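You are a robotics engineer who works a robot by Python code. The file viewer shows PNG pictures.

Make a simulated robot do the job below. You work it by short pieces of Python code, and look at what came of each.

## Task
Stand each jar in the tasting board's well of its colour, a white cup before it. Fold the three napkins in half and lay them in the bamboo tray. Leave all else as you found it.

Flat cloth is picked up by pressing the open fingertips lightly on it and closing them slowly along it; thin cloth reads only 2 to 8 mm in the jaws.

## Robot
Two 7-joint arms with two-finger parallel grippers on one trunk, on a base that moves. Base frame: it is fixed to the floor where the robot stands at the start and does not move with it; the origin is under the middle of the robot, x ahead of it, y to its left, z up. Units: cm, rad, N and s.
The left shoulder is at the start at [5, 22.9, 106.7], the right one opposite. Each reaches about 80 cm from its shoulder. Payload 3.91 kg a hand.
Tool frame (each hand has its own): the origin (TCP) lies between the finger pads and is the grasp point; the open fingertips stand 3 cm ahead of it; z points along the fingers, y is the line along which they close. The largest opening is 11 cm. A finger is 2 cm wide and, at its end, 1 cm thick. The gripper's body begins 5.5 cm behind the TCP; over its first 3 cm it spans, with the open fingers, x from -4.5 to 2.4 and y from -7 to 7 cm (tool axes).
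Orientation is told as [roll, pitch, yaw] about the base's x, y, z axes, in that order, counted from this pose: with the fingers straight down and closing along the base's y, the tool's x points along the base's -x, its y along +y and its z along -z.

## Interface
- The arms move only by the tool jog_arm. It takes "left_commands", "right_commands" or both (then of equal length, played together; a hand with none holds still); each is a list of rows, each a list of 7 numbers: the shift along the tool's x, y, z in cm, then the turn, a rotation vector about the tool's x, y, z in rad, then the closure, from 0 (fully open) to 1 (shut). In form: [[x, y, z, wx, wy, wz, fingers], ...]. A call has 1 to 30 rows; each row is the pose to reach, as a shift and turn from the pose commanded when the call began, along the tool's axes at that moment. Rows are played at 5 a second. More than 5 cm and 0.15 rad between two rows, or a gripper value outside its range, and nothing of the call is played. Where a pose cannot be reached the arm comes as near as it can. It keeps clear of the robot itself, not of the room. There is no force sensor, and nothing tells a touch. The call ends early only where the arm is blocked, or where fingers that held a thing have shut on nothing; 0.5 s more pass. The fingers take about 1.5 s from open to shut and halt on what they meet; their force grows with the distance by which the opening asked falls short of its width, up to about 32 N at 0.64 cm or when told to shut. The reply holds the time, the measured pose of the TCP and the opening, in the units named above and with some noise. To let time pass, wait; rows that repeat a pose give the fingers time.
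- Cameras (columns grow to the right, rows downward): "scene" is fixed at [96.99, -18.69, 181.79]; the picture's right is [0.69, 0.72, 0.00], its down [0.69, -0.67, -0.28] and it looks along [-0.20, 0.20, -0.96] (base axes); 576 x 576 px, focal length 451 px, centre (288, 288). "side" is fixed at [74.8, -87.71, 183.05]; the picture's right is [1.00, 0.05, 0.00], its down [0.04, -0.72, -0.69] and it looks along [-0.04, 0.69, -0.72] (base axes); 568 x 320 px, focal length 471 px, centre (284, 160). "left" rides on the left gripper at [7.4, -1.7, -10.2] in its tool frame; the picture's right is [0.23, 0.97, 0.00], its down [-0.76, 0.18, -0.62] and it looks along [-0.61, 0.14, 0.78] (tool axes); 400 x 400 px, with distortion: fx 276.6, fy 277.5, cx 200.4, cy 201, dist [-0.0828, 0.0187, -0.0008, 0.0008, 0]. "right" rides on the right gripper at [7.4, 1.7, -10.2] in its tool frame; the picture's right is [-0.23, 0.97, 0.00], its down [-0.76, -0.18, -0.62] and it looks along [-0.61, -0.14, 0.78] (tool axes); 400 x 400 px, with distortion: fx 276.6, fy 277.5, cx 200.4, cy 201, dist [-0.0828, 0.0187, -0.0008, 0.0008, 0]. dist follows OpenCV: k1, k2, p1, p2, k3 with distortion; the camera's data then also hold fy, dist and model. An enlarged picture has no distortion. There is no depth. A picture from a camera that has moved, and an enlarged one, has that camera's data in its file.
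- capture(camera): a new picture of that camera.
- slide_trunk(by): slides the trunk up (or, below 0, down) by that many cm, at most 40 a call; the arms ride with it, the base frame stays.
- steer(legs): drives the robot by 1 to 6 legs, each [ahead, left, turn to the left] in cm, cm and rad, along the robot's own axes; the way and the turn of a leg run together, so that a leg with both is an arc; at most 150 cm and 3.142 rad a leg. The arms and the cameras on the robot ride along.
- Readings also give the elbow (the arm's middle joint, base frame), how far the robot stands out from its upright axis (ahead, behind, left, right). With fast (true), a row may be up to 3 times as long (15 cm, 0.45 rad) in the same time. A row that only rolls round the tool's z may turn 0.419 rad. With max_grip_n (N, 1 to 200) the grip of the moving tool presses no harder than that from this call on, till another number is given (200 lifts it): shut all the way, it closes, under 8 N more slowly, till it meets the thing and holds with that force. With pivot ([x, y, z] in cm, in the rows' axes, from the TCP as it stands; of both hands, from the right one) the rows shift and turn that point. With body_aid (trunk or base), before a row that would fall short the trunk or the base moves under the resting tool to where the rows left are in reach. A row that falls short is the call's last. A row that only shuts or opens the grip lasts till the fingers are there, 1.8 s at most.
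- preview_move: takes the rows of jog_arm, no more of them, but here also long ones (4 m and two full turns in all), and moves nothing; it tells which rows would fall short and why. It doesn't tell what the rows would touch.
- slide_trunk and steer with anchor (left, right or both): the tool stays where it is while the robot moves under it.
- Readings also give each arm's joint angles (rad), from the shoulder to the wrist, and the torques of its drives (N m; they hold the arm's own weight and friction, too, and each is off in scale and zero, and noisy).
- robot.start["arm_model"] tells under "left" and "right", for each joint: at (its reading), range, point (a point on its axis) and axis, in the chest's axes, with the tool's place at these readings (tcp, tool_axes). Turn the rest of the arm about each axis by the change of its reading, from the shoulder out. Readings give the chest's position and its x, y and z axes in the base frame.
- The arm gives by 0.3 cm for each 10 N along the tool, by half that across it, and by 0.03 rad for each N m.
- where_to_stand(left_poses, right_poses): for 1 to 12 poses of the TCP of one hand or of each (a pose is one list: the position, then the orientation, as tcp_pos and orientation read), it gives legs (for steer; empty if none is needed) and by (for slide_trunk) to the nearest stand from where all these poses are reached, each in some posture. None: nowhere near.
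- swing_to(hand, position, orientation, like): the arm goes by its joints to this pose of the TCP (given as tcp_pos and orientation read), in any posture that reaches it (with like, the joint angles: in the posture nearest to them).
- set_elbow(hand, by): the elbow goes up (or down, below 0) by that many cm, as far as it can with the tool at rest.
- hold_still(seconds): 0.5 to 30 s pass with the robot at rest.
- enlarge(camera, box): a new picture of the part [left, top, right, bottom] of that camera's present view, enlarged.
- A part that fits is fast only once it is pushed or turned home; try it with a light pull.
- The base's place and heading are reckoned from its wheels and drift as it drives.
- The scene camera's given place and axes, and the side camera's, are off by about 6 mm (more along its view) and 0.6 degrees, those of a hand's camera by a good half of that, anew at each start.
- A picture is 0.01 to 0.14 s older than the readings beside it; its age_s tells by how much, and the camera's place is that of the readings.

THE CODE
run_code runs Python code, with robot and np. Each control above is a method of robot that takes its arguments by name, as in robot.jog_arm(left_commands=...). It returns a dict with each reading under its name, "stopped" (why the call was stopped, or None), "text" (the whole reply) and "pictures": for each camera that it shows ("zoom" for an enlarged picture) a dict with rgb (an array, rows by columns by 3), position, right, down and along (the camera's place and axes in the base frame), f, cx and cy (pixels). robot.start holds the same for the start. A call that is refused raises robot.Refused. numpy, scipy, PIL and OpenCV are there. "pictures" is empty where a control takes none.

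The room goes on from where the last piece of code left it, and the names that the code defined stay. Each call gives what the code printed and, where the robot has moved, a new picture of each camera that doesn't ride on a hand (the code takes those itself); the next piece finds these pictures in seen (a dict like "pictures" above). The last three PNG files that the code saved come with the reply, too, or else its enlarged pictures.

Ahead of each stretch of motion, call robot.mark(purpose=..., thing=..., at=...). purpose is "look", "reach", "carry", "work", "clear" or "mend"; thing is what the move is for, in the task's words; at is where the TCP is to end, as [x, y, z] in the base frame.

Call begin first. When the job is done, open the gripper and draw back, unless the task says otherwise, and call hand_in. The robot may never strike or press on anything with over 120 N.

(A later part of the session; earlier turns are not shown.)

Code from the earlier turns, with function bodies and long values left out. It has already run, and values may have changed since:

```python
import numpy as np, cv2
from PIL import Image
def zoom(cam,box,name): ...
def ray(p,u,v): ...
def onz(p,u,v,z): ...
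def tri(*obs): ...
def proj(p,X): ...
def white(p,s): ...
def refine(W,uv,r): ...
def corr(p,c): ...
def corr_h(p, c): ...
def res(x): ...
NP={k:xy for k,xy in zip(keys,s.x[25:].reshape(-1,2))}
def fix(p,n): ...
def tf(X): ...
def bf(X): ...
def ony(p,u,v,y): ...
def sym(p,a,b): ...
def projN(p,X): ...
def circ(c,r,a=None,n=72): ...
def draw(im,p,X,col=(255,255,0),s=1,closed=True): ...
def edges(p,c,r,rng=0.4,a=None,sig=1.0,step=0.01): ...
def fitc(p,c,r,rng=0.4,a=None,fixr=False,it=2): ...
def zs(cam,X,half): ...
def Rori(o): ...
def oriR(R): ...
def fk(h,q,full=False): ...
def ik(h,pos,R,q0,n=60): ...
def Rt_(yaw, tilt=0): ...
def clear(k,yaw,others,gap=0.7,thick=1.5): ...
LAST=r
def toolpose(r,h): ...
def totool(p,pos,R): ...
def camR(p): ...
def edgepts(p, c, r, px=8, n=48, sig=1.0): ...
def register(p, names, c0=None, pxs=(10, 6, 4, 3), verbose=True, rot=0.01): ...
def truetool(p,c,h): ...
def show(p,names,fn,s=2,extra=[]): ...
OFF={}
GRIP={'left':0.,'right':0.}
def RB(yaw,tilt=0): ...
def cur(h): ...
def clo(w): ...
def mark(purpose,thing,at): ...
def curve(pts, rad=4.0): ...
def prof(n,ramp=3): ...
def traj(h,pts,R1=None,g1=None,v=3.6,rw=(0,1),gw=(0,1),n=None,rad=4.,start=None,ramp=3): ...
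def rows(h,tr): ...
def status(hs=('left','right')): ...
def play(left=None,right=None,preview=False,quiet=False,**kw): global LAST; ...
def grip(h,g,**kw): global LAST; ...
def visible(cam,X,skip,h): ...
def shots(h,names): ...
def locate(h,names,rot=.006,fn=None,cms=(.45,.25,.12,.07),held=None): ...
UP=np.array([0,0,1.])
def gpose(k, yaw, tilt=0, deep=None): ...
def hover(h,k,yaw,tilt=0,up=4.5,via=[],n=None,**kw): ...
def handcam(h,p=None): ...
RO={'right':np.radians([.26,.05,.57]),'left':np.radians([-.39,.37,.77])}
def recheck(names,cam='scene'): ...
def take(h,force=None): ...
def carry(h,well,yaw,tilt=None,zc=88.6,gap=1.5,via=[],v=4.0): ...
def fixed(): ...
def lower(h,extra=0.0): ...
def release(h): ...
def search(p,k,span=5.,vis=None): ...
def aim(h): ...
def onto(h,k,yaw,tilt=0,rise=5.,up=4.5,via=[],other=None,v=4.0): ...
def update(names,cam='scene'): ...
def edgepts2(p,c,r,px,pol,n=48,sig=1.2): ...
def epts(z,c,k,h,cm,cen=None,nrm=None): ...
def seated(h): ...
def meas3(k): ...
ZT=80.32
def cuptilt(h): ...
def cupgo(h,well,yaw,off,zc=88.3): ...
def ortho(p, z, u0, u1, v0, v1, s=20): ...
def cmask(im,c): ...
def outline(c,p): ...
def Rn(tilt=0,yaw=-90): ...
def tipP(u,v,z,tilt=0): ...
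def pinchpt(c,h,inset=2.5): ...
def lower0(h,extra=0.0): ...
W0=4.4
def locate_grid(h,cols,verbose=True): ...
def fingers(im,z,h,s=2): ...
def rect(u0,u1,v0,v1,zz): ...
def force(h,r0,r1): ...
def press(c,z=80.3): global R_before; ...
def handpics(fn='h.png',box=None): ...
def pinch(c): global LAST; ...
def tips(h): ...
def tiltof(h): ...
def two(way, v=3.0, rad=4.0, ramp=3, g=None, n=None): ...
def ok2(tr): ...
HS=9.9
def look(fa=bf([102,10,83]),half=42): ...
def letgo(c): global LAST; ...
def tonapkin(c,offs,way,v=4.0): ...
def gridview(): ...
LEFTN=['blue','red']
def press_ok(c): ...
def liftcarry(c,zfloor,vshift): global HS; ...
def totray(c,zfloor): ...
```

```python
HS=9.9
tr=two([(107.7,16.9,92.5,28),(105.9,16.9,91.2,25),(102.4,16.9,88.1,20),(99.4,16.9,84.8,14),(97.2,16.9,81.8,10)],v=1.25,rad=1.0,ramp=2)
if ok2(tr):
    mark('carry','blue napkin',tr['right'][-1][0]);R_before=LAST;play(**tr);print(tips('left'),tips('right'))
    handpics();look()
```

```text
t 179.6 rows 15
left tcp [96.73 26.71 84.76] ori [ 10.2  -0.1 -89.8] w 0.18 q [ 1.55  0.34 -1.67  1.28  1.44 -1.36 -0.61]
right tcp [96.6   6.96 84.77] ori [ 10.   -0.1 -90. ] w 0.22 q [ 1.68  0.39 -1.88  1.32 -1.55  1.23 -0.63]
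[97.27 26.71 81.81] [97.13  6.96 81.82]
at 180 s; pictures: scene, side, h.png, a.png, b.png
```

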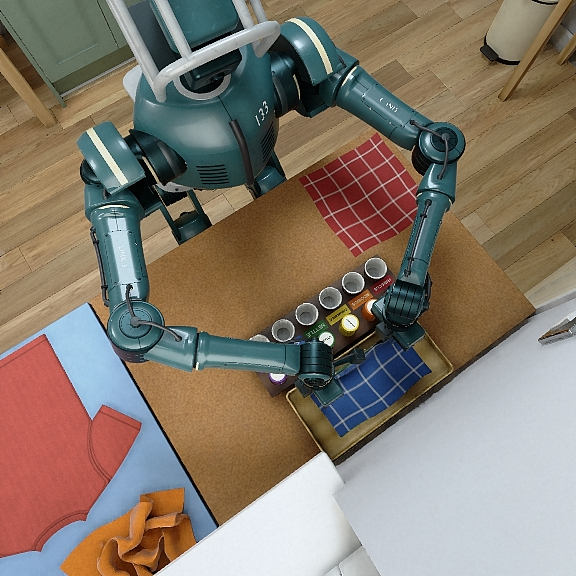

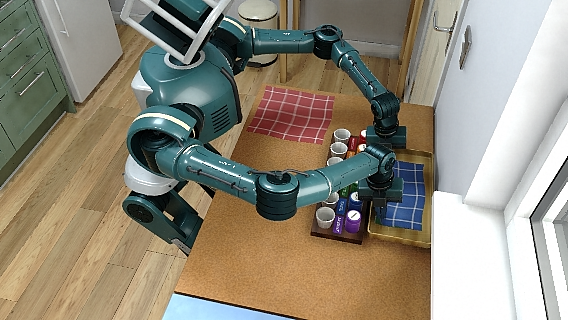

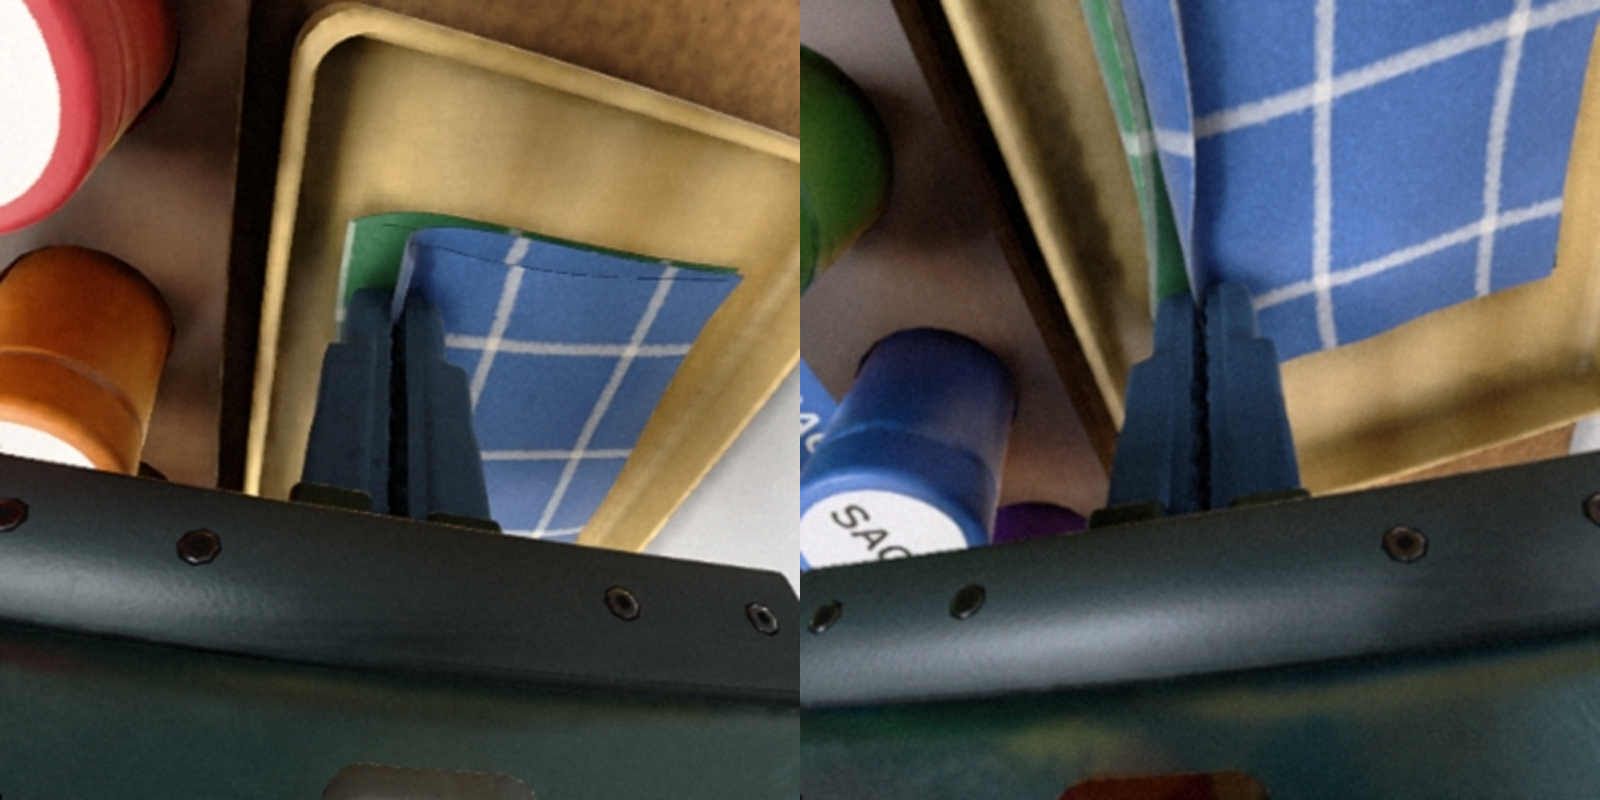

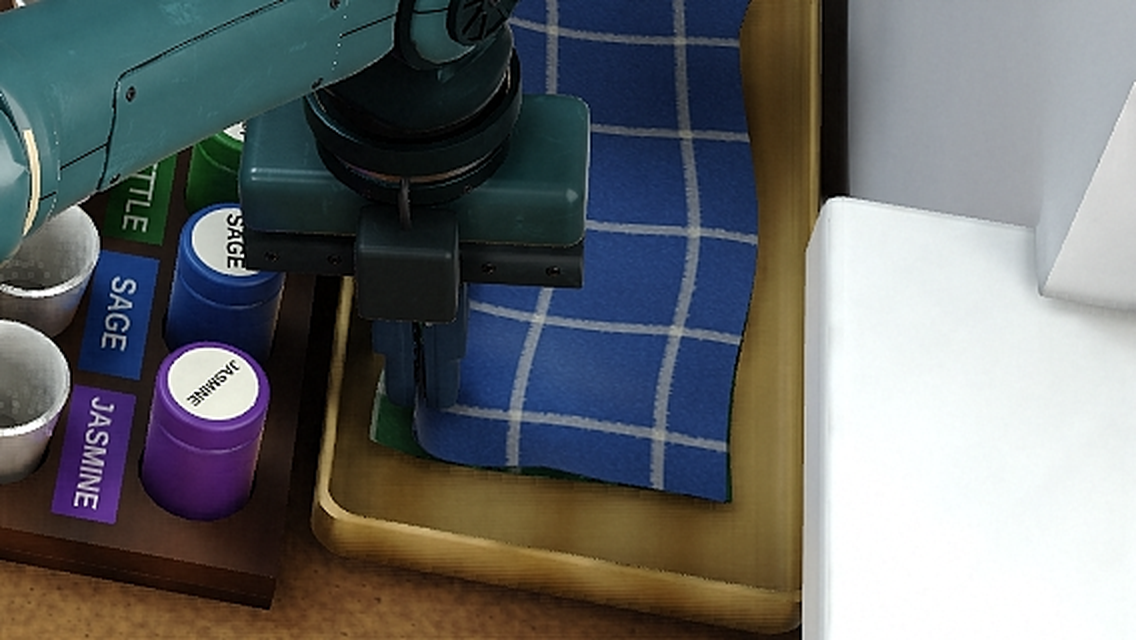

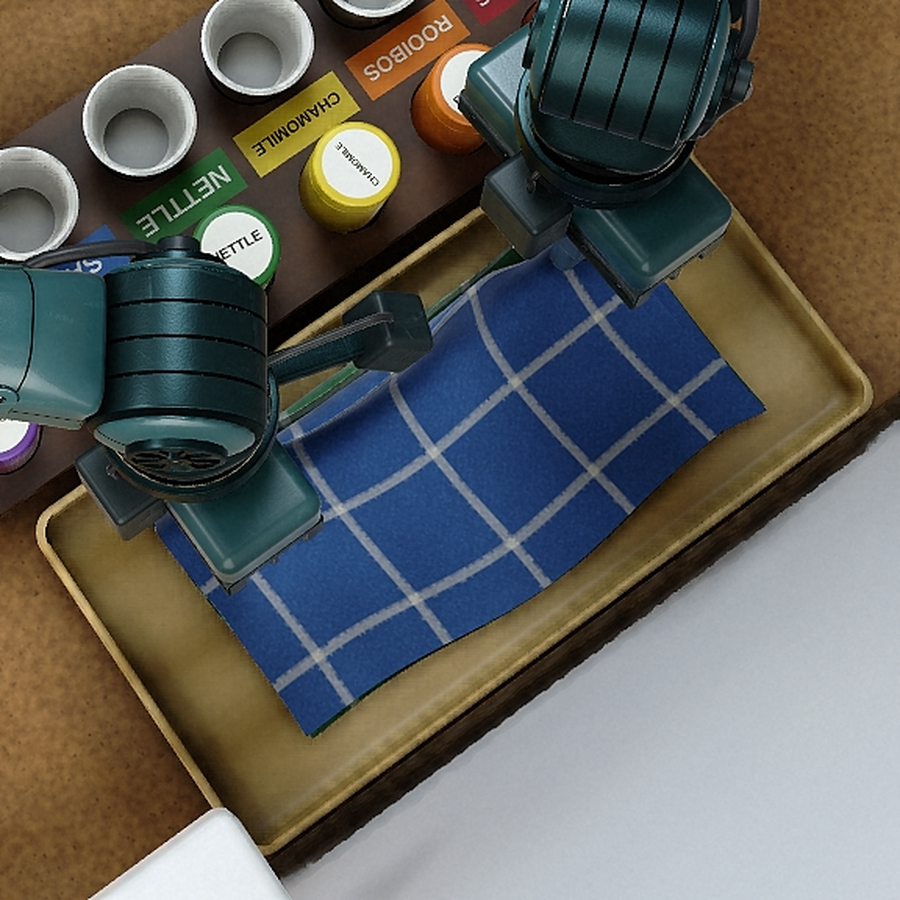

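```python
def tonapkin(c,offs,way,v=4.0):
    tr={}
    for n in range(8,31):
        for h in('left','right'):
            u,vv=pinchpt(c,h);p,R=tipP(u,vv,ZT+4.6);p=p-(np.array(offs[h])-OFF[h]);p0=cur(h)[0]
            pts=[np.r_[(p0+(p-p0)*f)[:2],z+3] for f,z in way]+[p]
            tr[h]=traj(h,pts,R,clo(W0),n=n,rw=(.2,.85),gw=(.35,.75),rad=5,ramp=4)
        st=max(np.linalg.norm(np.diff([cur(h)[0]]+[x[0] for x in tr[h]],axis=0),axis=1).max() for h in tr)
        if st<=v: break
    if ok2(tr):
        mark('reach',c+' napkin',tr['right'][-1][0]-4.6*UP);play(**tr,quiet=True)
        for h in offs: OFF[h]=np.array(offs[h],float)
        return True
letgo('blue');LEFTN=['red']
if tonapkin('red',{'left':[.75,-.3,.55],'right':[.45,-.15,.58]},[(0,92),(.72,92)]):
    gridview()
    locate_grid('left',['red']);locate_grid('right',['red']);status()
    zz=look()
```

```text
grid left 7 rms 0.33 off [ 0.68 -0.32  0.54] change [-0.07 -0.02 -0.01] rot [-0.02 -0.01  0.46]
grid right 9 rms 0.38 off [ 0.51 -0.23  0.64] change [ 0.06 -0.08  0.06] rot [ 0.34 -0.01  0.44]
left tcp [65.15 54.26 87.9 ] ori [ -0.1   0.1 -90.2] w 4.51 q [ 1.69  1.75 -1.7   2.44  1.55 -1.58 -0.9 ]
right tcp [64.75 34.25 88.05] ori [  0.3   0.  -90.1] w 4.44 q [ 1.85 -0.31 -1.76  1.65 -1.32  1.28  0.33]
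at 184 s; pictures: scene, side, h.png, a.png, b.png
```

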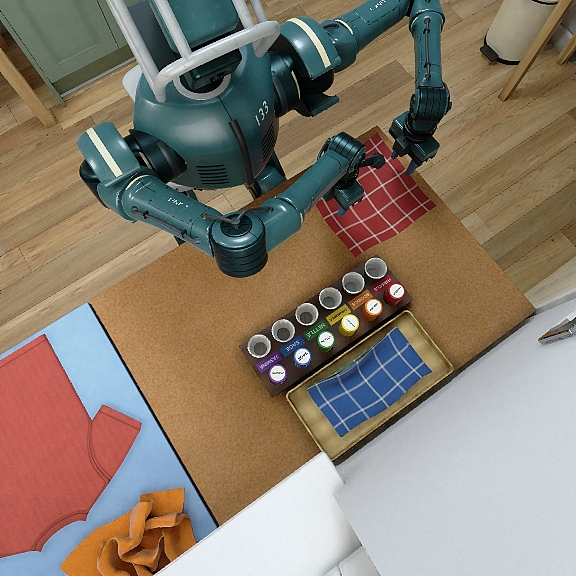

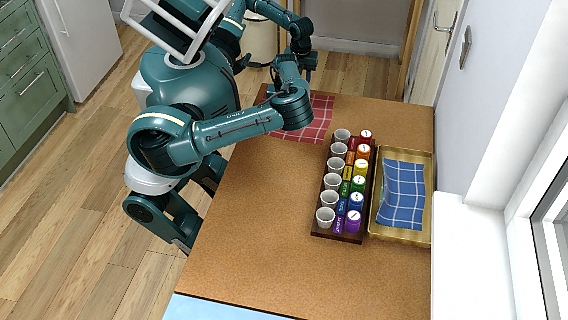

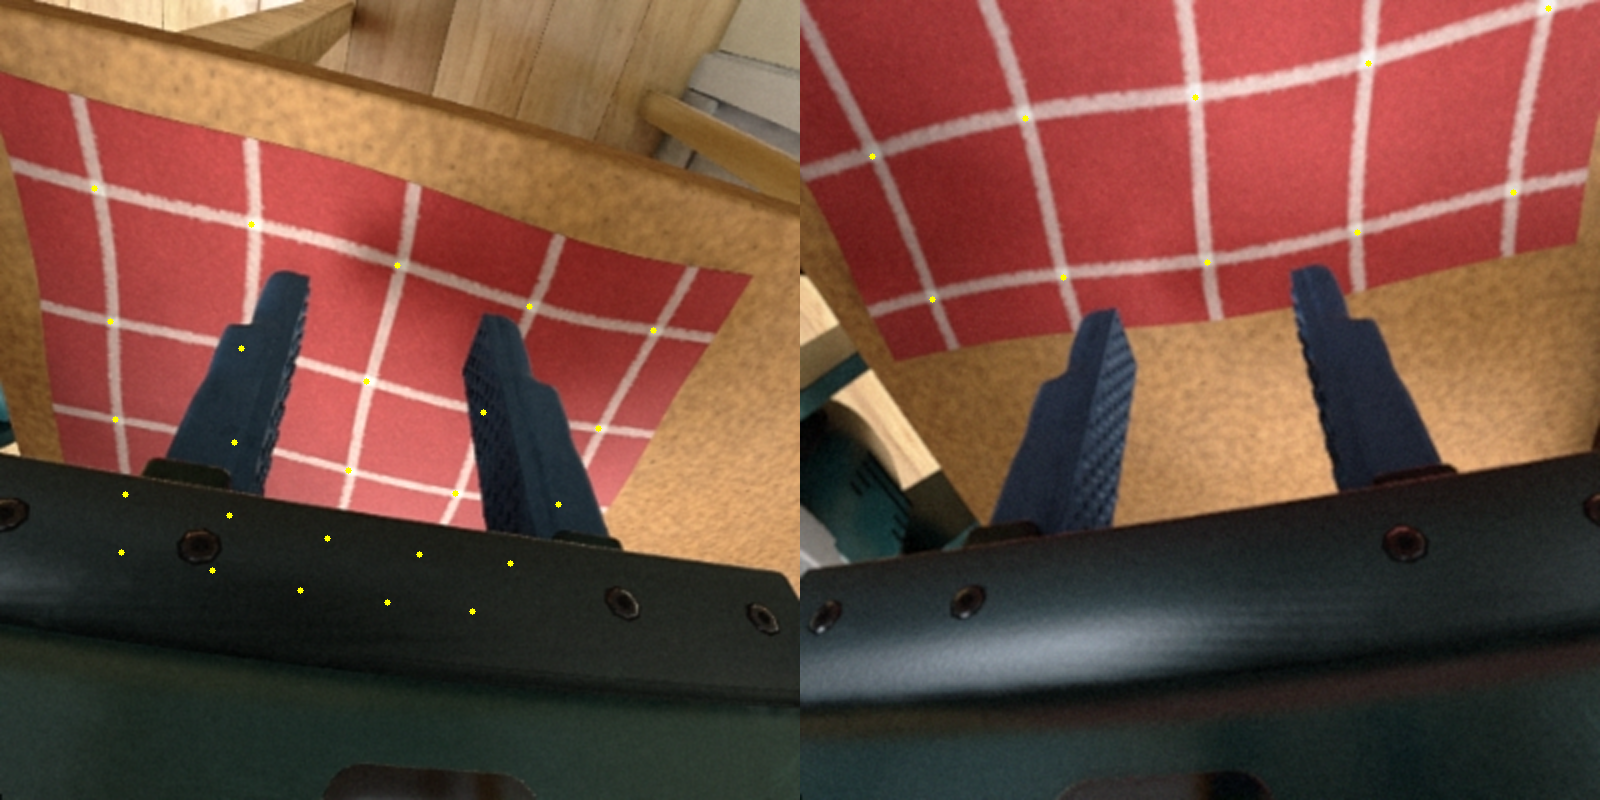

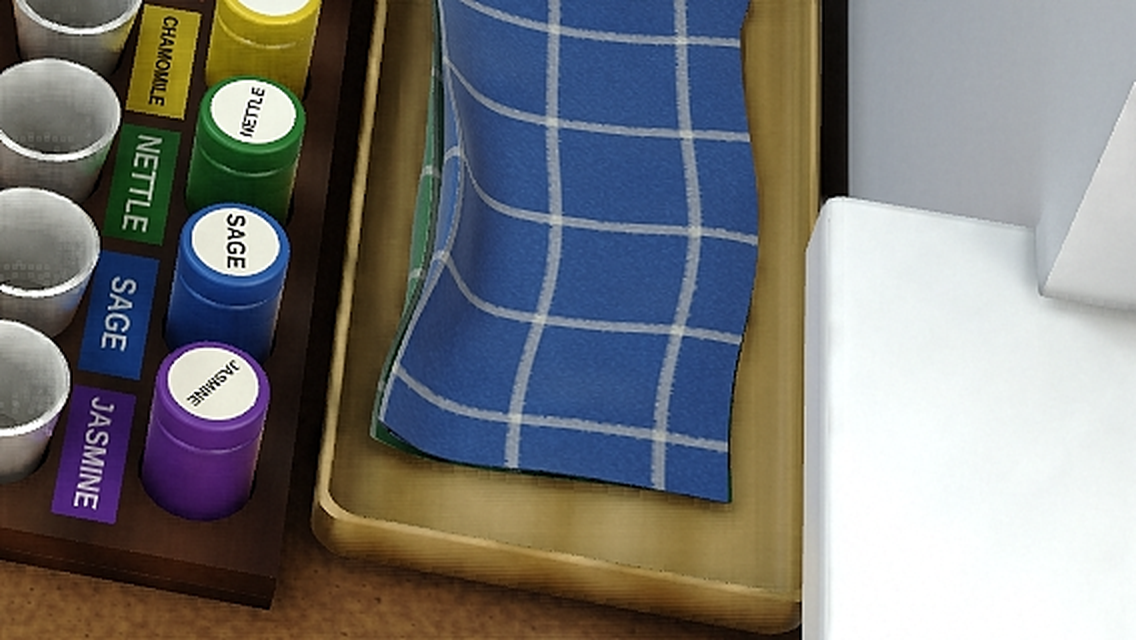

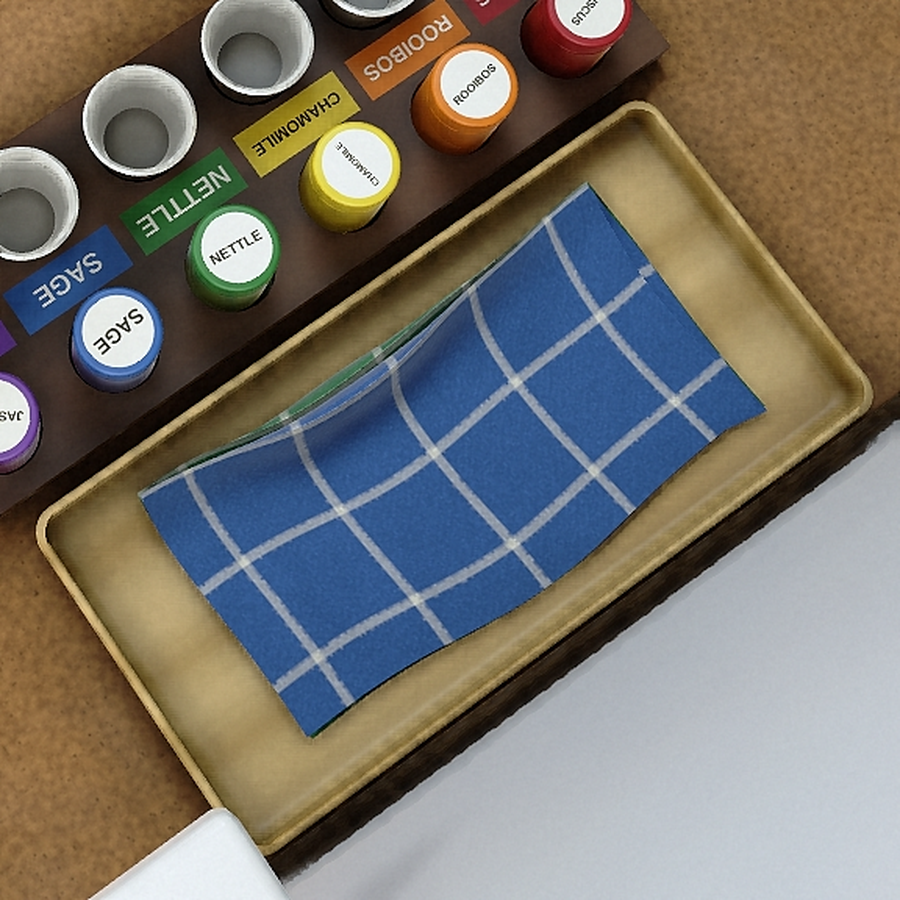

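```python
z1,z2=zz
for n,a,b in(('blue mid fold',(462,152),(393,372)),('green mid fold',(430,170),(379,352)),('fold 1',(443,255),(296,428)),('fold 0',(396,373),(190,474)),('cross',(694,231),(511,543)),('cross2',(556,219),(433,452)),('cross3',(514,420),(243,563))):
    X,e=tri((z1,a[0]/2,a[1]/2),(z2,b[0]*.64,b[1]*.64));print(n,tf(X),np.array(e))
if press_ok('red'):
    handpics('h0.png');pinch('red');handpics()
```

```text
blue mid fold [97.65 16.65 83.69] [0.03 0.03]
green mid fold [96.65 16.96 82.09] [0.03 0.03]
fold 1 [97.29 11.82 83.44] [0.04 0.04]
fold 0 [96.24  7.05 82.28] [0.01 0.01]
cross [106.45  16.94  81.2 ] [0.02 0.02]
cross2 [101.46  16.5   81.08] [0.03 0.03]
cross3 [100.57   6.88  81.05] [0.01 0.01]
t 185.8 rows 6
left tcp [65.18 54.13 83.58] ori [  0.2   0.2 -89.9] w 4.22 q [ 1.58  1.73 -1.78  2.42  1.41 -1.44 -0.88]
right tcp [64.58 34.24 83.56] ori [ -0.1   0.  -90.1] w 4.44 q [ 1.78 -0.34 -1.86  1.64 -1.38  1.21  0.35]
left lag [ 0.01 -0.08  0.28] F [-0.16  0.24  6.02] [-0.97  0.06 -1.58 -0.27  0.15  0.16  0.05]
right lag [-0.06  0.    0.26] F [ 0.88 -0.9   9.01] [-1.35 -1.89 -2.6   0.61  0.02 -0.02 -0.04]
[np.float64(0.2817605889005961), np.float64(0.2644199579460178)]
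189.0 None
left tcp [65.21 54.13 83.58] ori [  0.4   0.  -90.2] w 0.18 q [ 1.58  1.74 -1.78  2.42  1.41 -1.43 -0.89]
right tcp [64.59 34.28 83.56] ori [  0.    0.  -89.9] w 0.22 q [ 1.78 -0.34 -1.85  1.64 -1.38  1.21  0.34]
at 189 s; pictures: scene, side, h0.png, h.png
```

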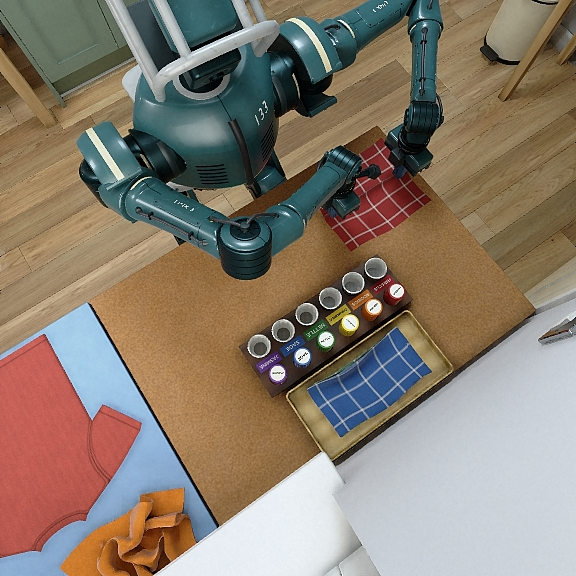

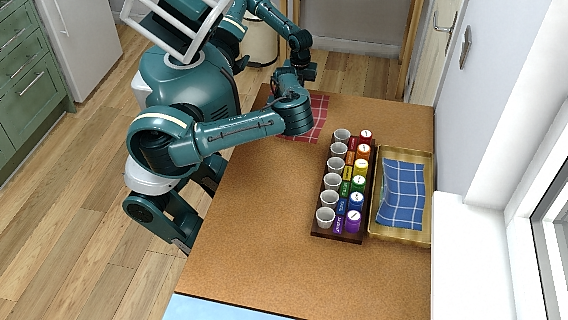

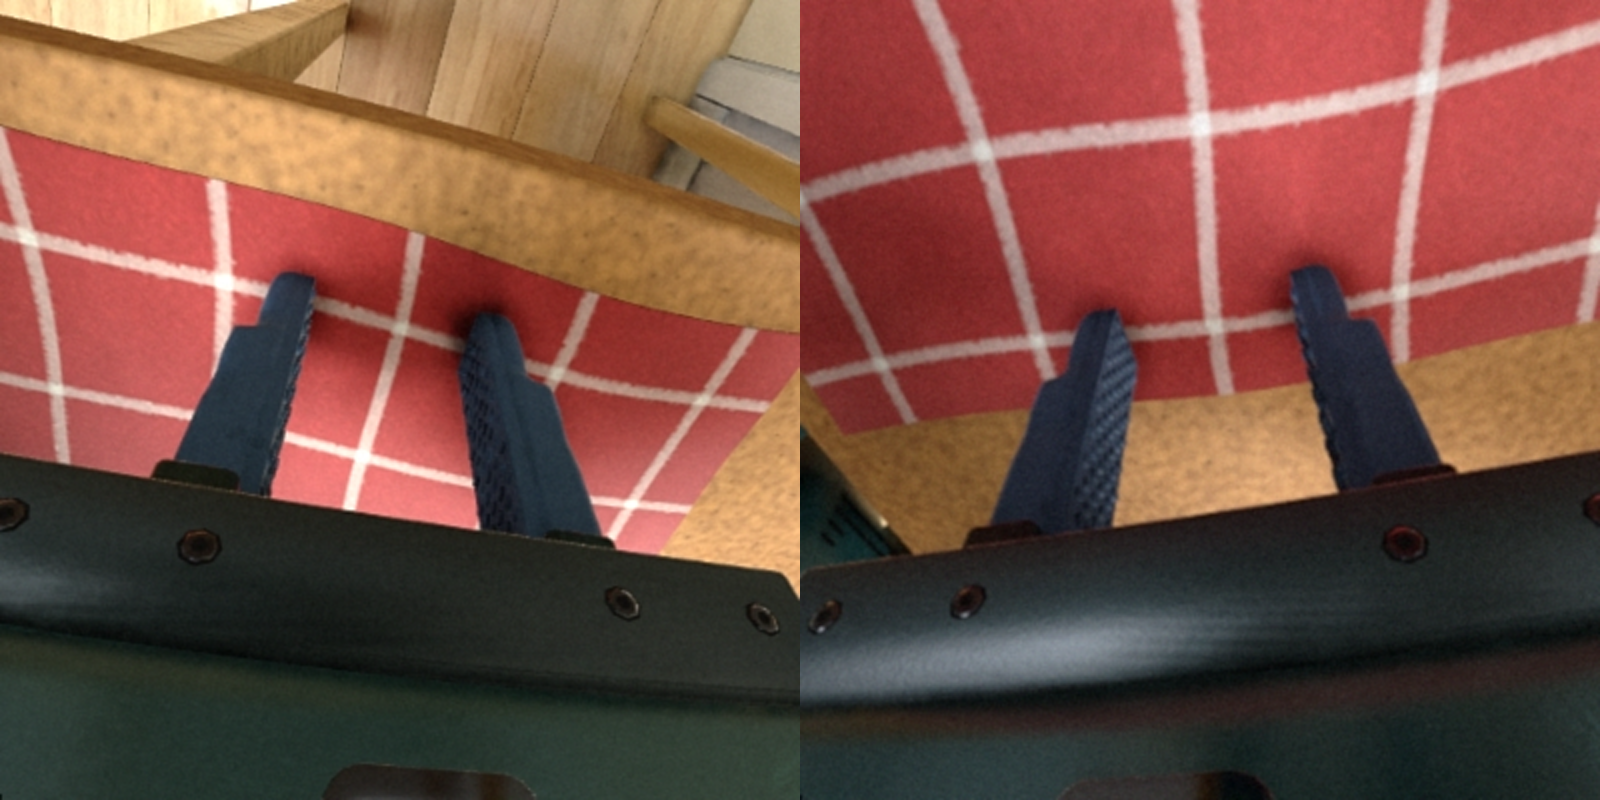

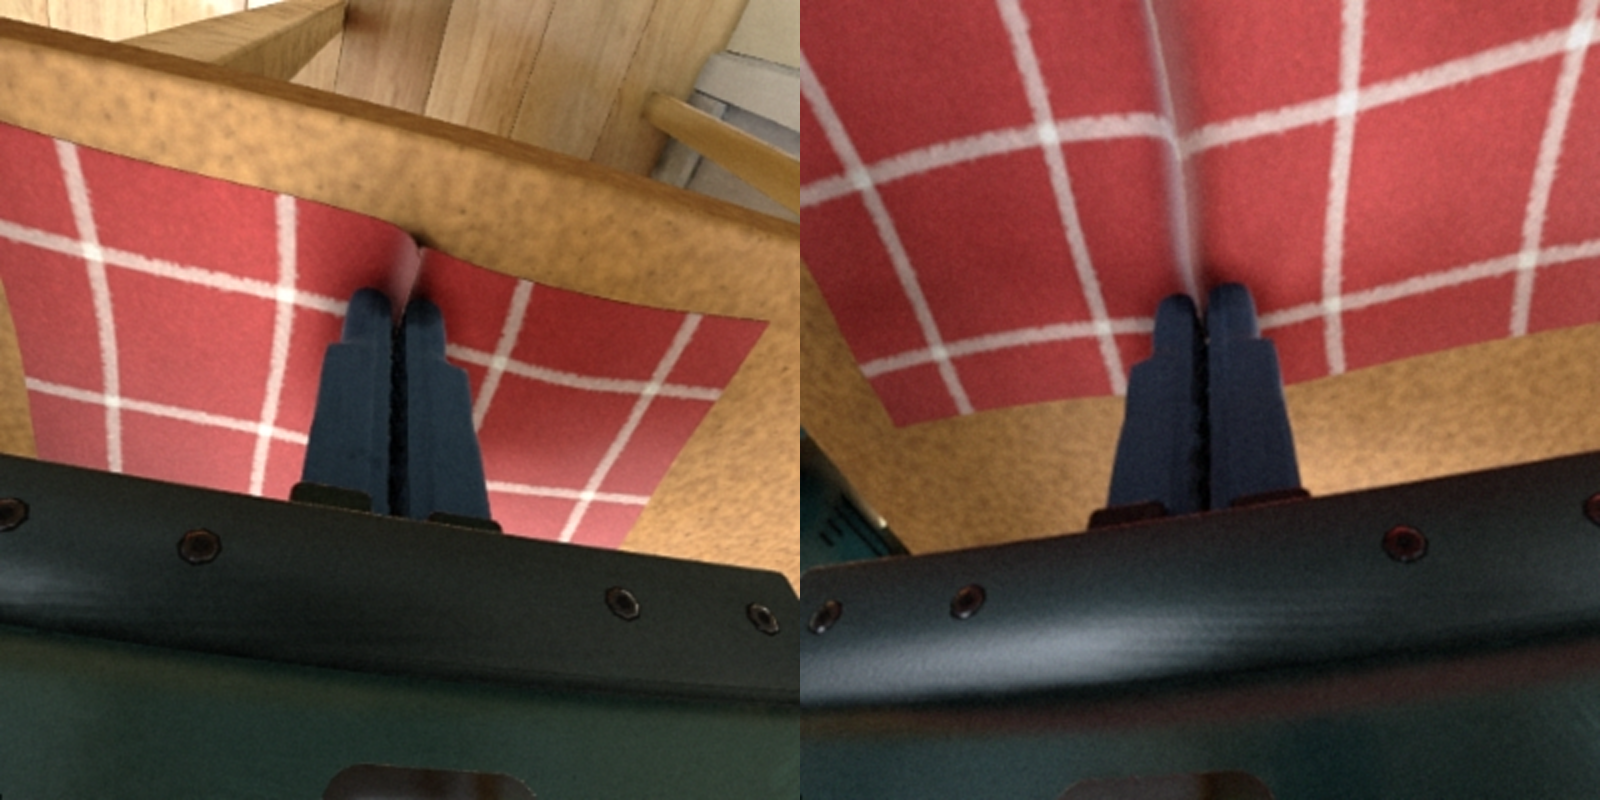

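```python
if liftcarry('red',81.2,-3): zz=totray('red',81.2)
```

```text
[65.23 54.13 80.58] [64.59 34.28 80.56] 9.84850402068184
t 191.8 rows 12
left tcp [ 69.05  51.16 104.22] ori [ -0.3  -0.1 -89.5] w 0.18 q [ 1.85  1.4  -1.26  2.2   1.99 -2.01 -0.67]
right tcp [ 69.01  31.34 104.24] ori [ -0.3   0.  -90. ] w 0.22 q [ 2.04 -0.14 -1.48  1.53 -1.1   1.6   0.13]
t 196.9 rows 20
left tcp [105.7   26.57  96.67] ori [ 28.9  -0.2 -90.4] w 0.18 q [ 1.7   0.25 -1.6   1.06  1.31 -1.28 -0.73]
right tcp [105.83   7.05  96.55] ori [ 29.2   0.  -90. ] w 0.22 q [ 1.76  0.33 -1.73  1.11 -1.74  1.21 -0.73]
[107.15  26.55  94.04] [107.3    7.05  93.93]
at 198 s; pictures: scene, side, h.png, a.png, b.png
```

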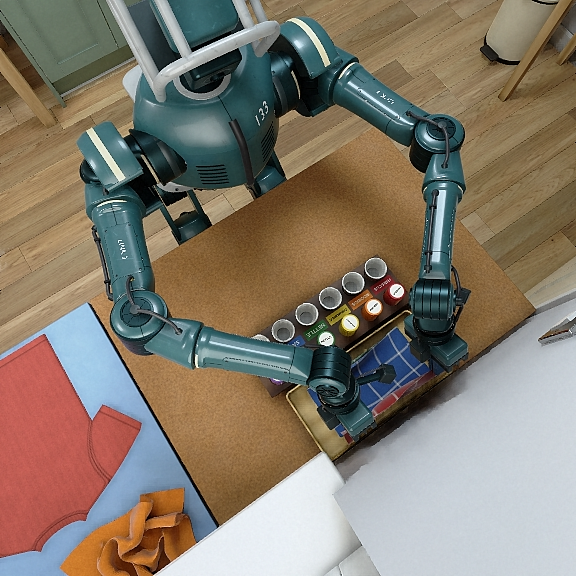

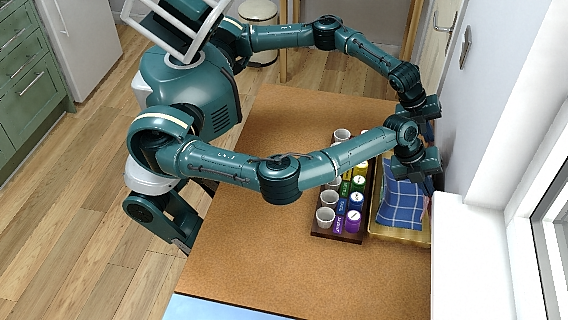

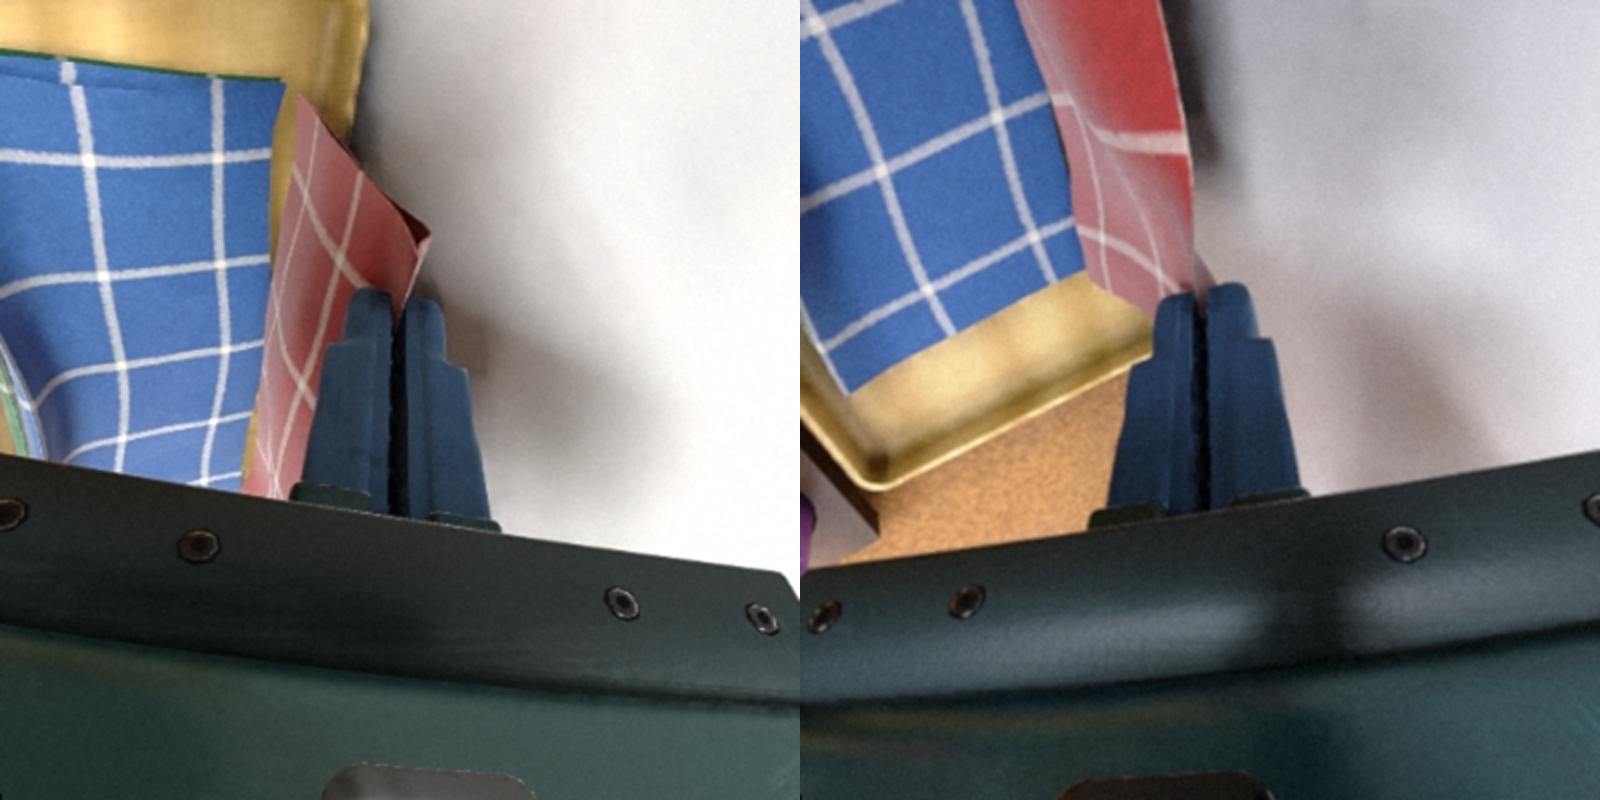

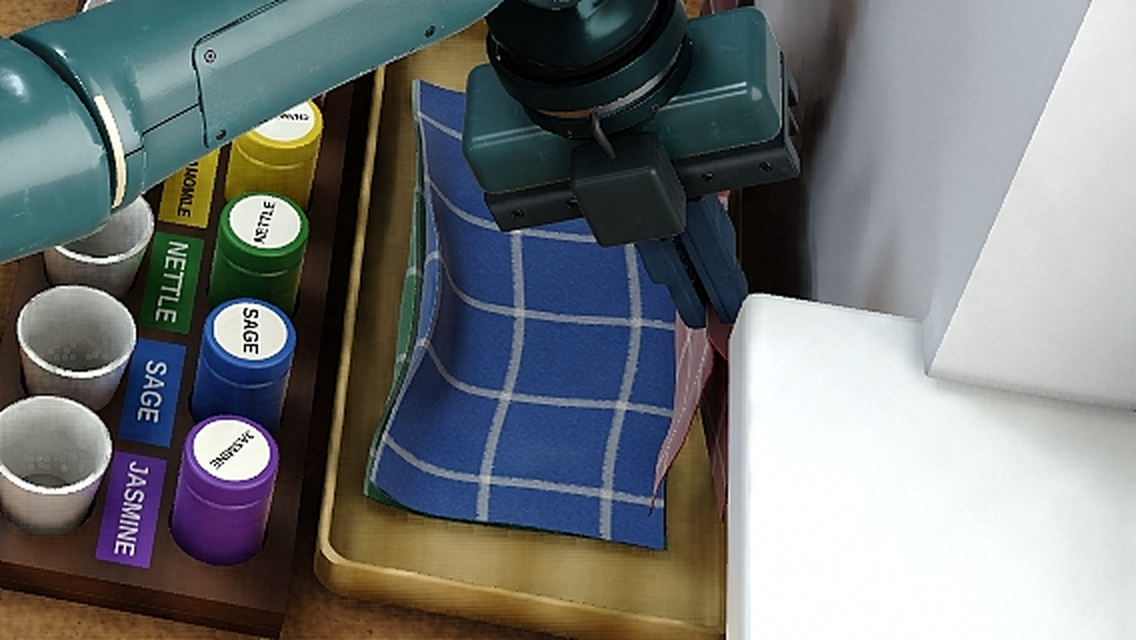

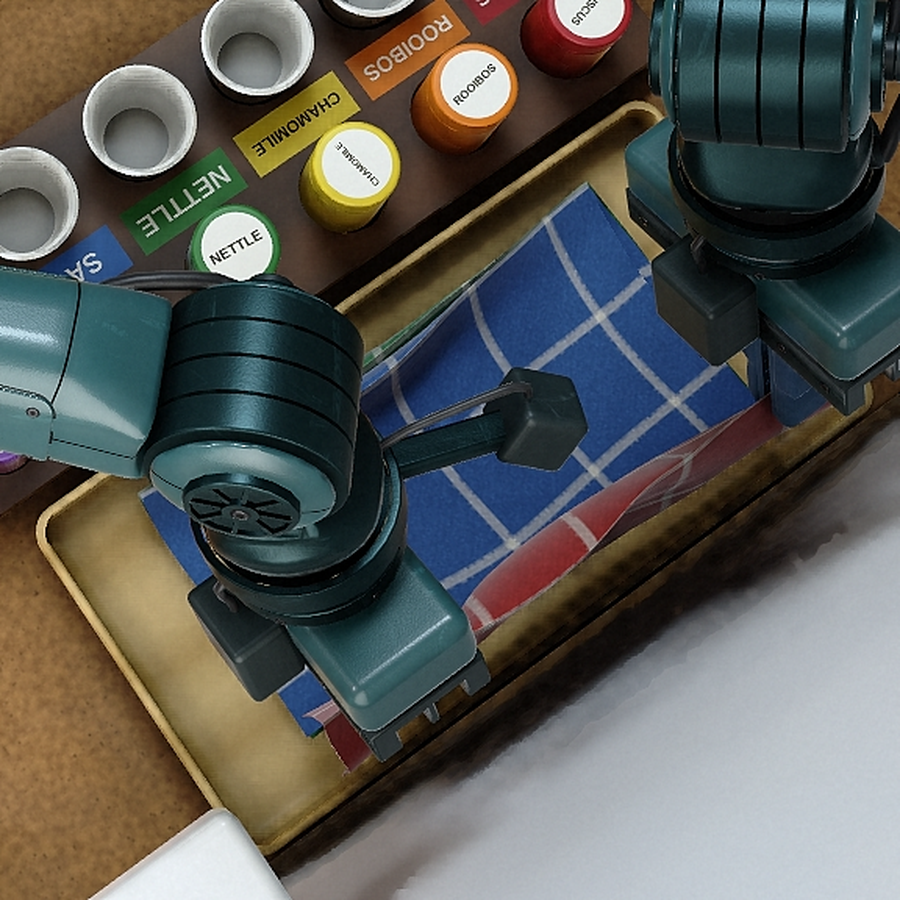

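```python
HS=9.84
tr=two([(107.3,16.9,92.7,27.5),(105.7,16.9,91.4,25),(102.3,16.9,88.4,20),(99.5,16.9,85.6,14),(97.7,16.9,83.6,11),(96.95,16.9,82.0,10)],v=1.25,rad=1.0,ramp=2)
if ok2(tr):
    mark('carry','red napkin',tr['right'][-1][0]);R_before=LAST;play(**tr);print(tips('left'),tips('right'))
    handpics();look()
```

```text
t 200.8 rows 15
left tcp [96.4  26.78 84.93] ori [ 10.2  -0.2 -89.9] w 0.18 q [ 1.53  0.35 -1.63  1.29  1.41 -1.38 -0.61]
right tcp [96.41  7.04 85.01] ori [  9.8   0.1 -90. ] w 0.22 q [ 1.61  0.41 -1.76  1.33 -1.63  1.31 -0.63]
[96.93 26.77 81.98] [96.92  7.05 82.05]
at 201 s; pictures: scene, side, h.png, a.png, b.png
```

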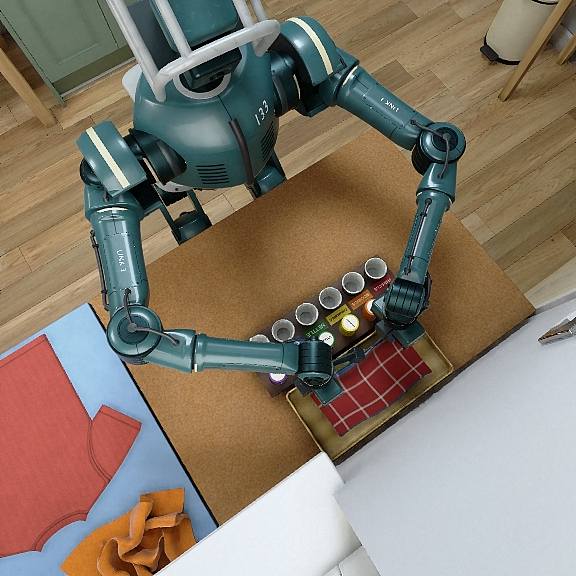

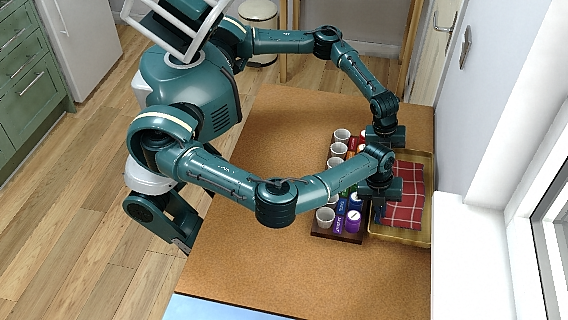

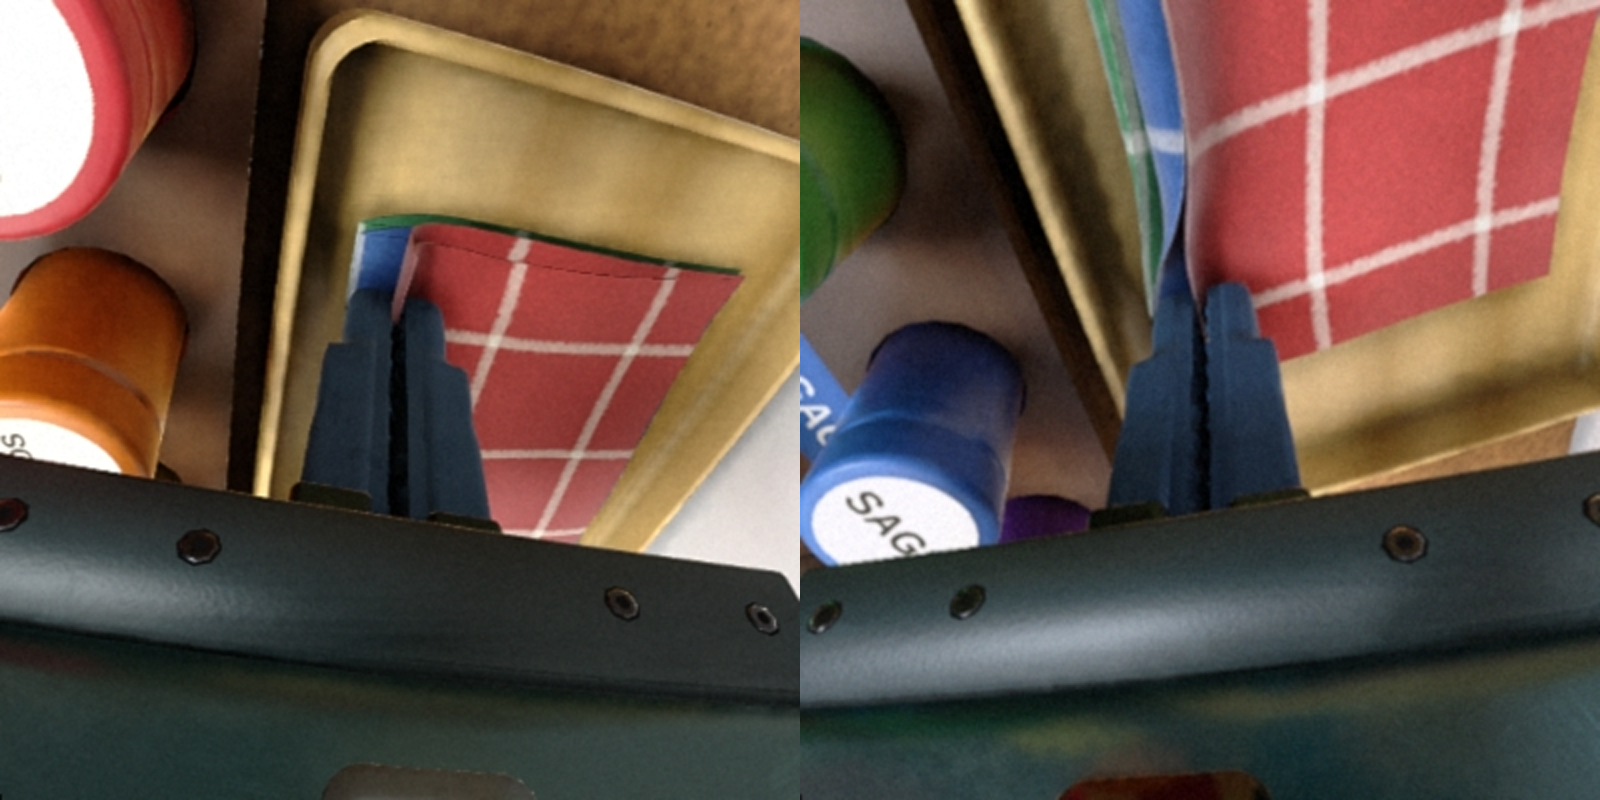

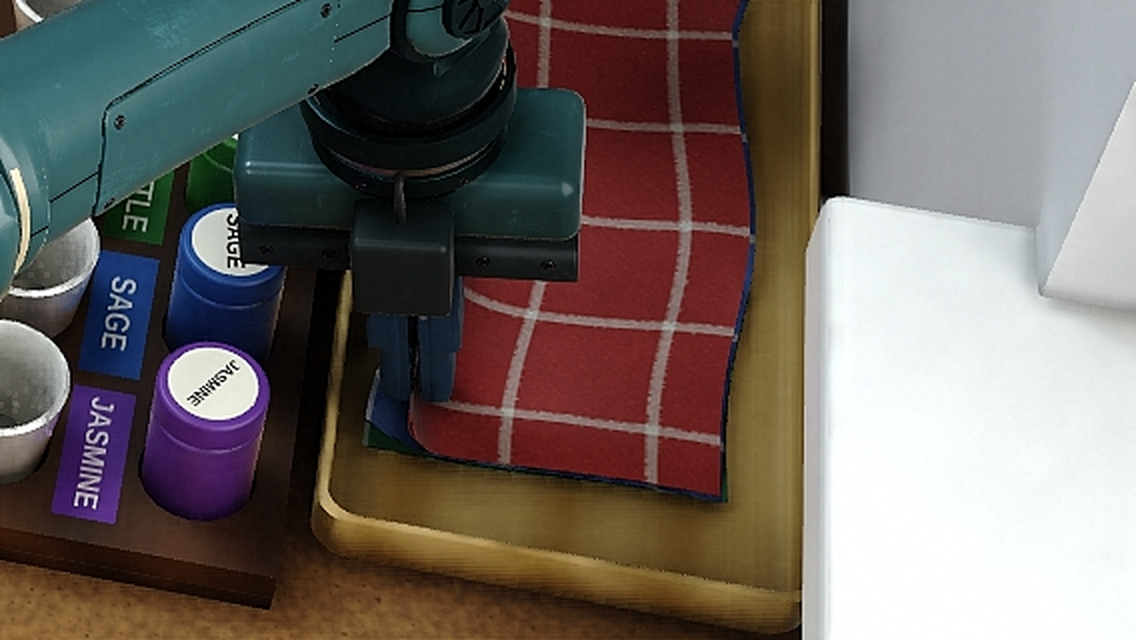

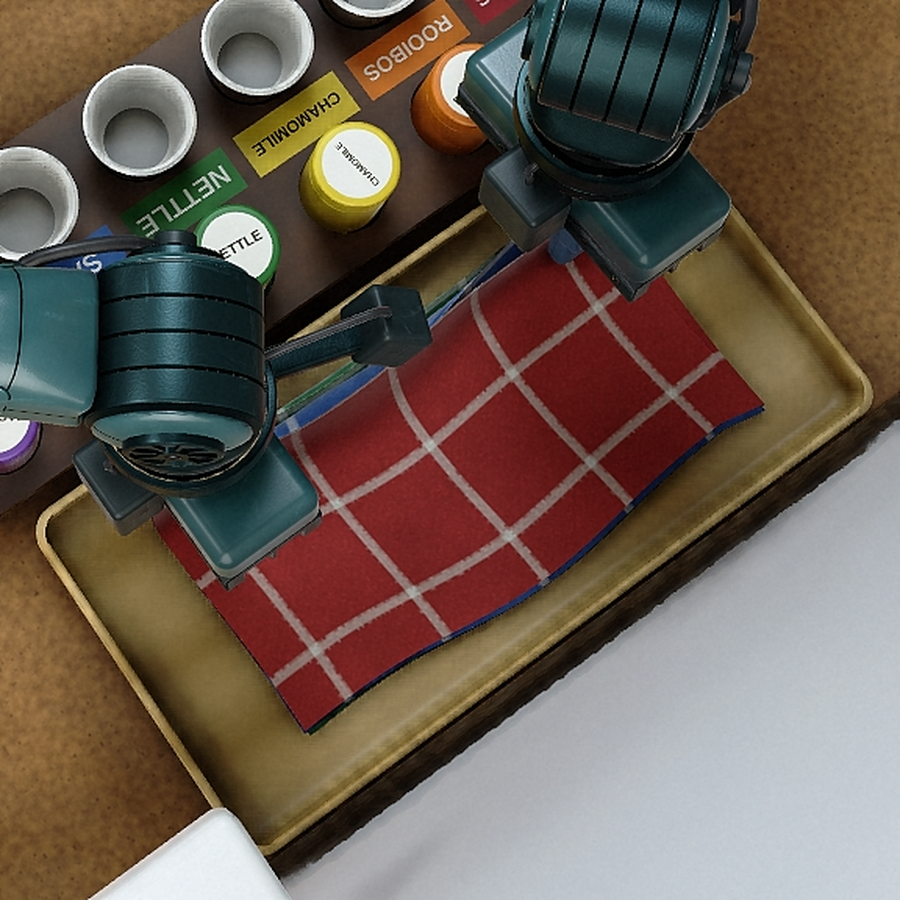

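```python
mark('clear','red napkin',cur('right')[0]+8*UP)
rr=[[0,0,0,0,0,0,clo(1.7)]]
LAST=robot.jog_arm(left_commands=rr,right_commands=rr);GRIP['left']=GRIP['right']=clo(1.7)
tr=two([(97.0,16.9,85,9),(97.0,16.9,90,8)],v=2.0,ramp=2)
play(**tr);handpics();zz=look()
```

```text
t 202.9 rows 6
left tcp [96.6  26.7  92.98] ori [  8.1   0.1 -89.8] w 1.7 q [ 1.66  0.32 -1.58  1.24  1.53 -1.54 -0.66]
right tcp [96.52  7.   93.01] ori [  8.4   0.  -90.2] w 1.7 q [ 1.75  0.4  -1.72  1.29 -1.5   1.45 -0.68]
at 203 s; pictures: scene, side, h.png, a.png, b.png
```

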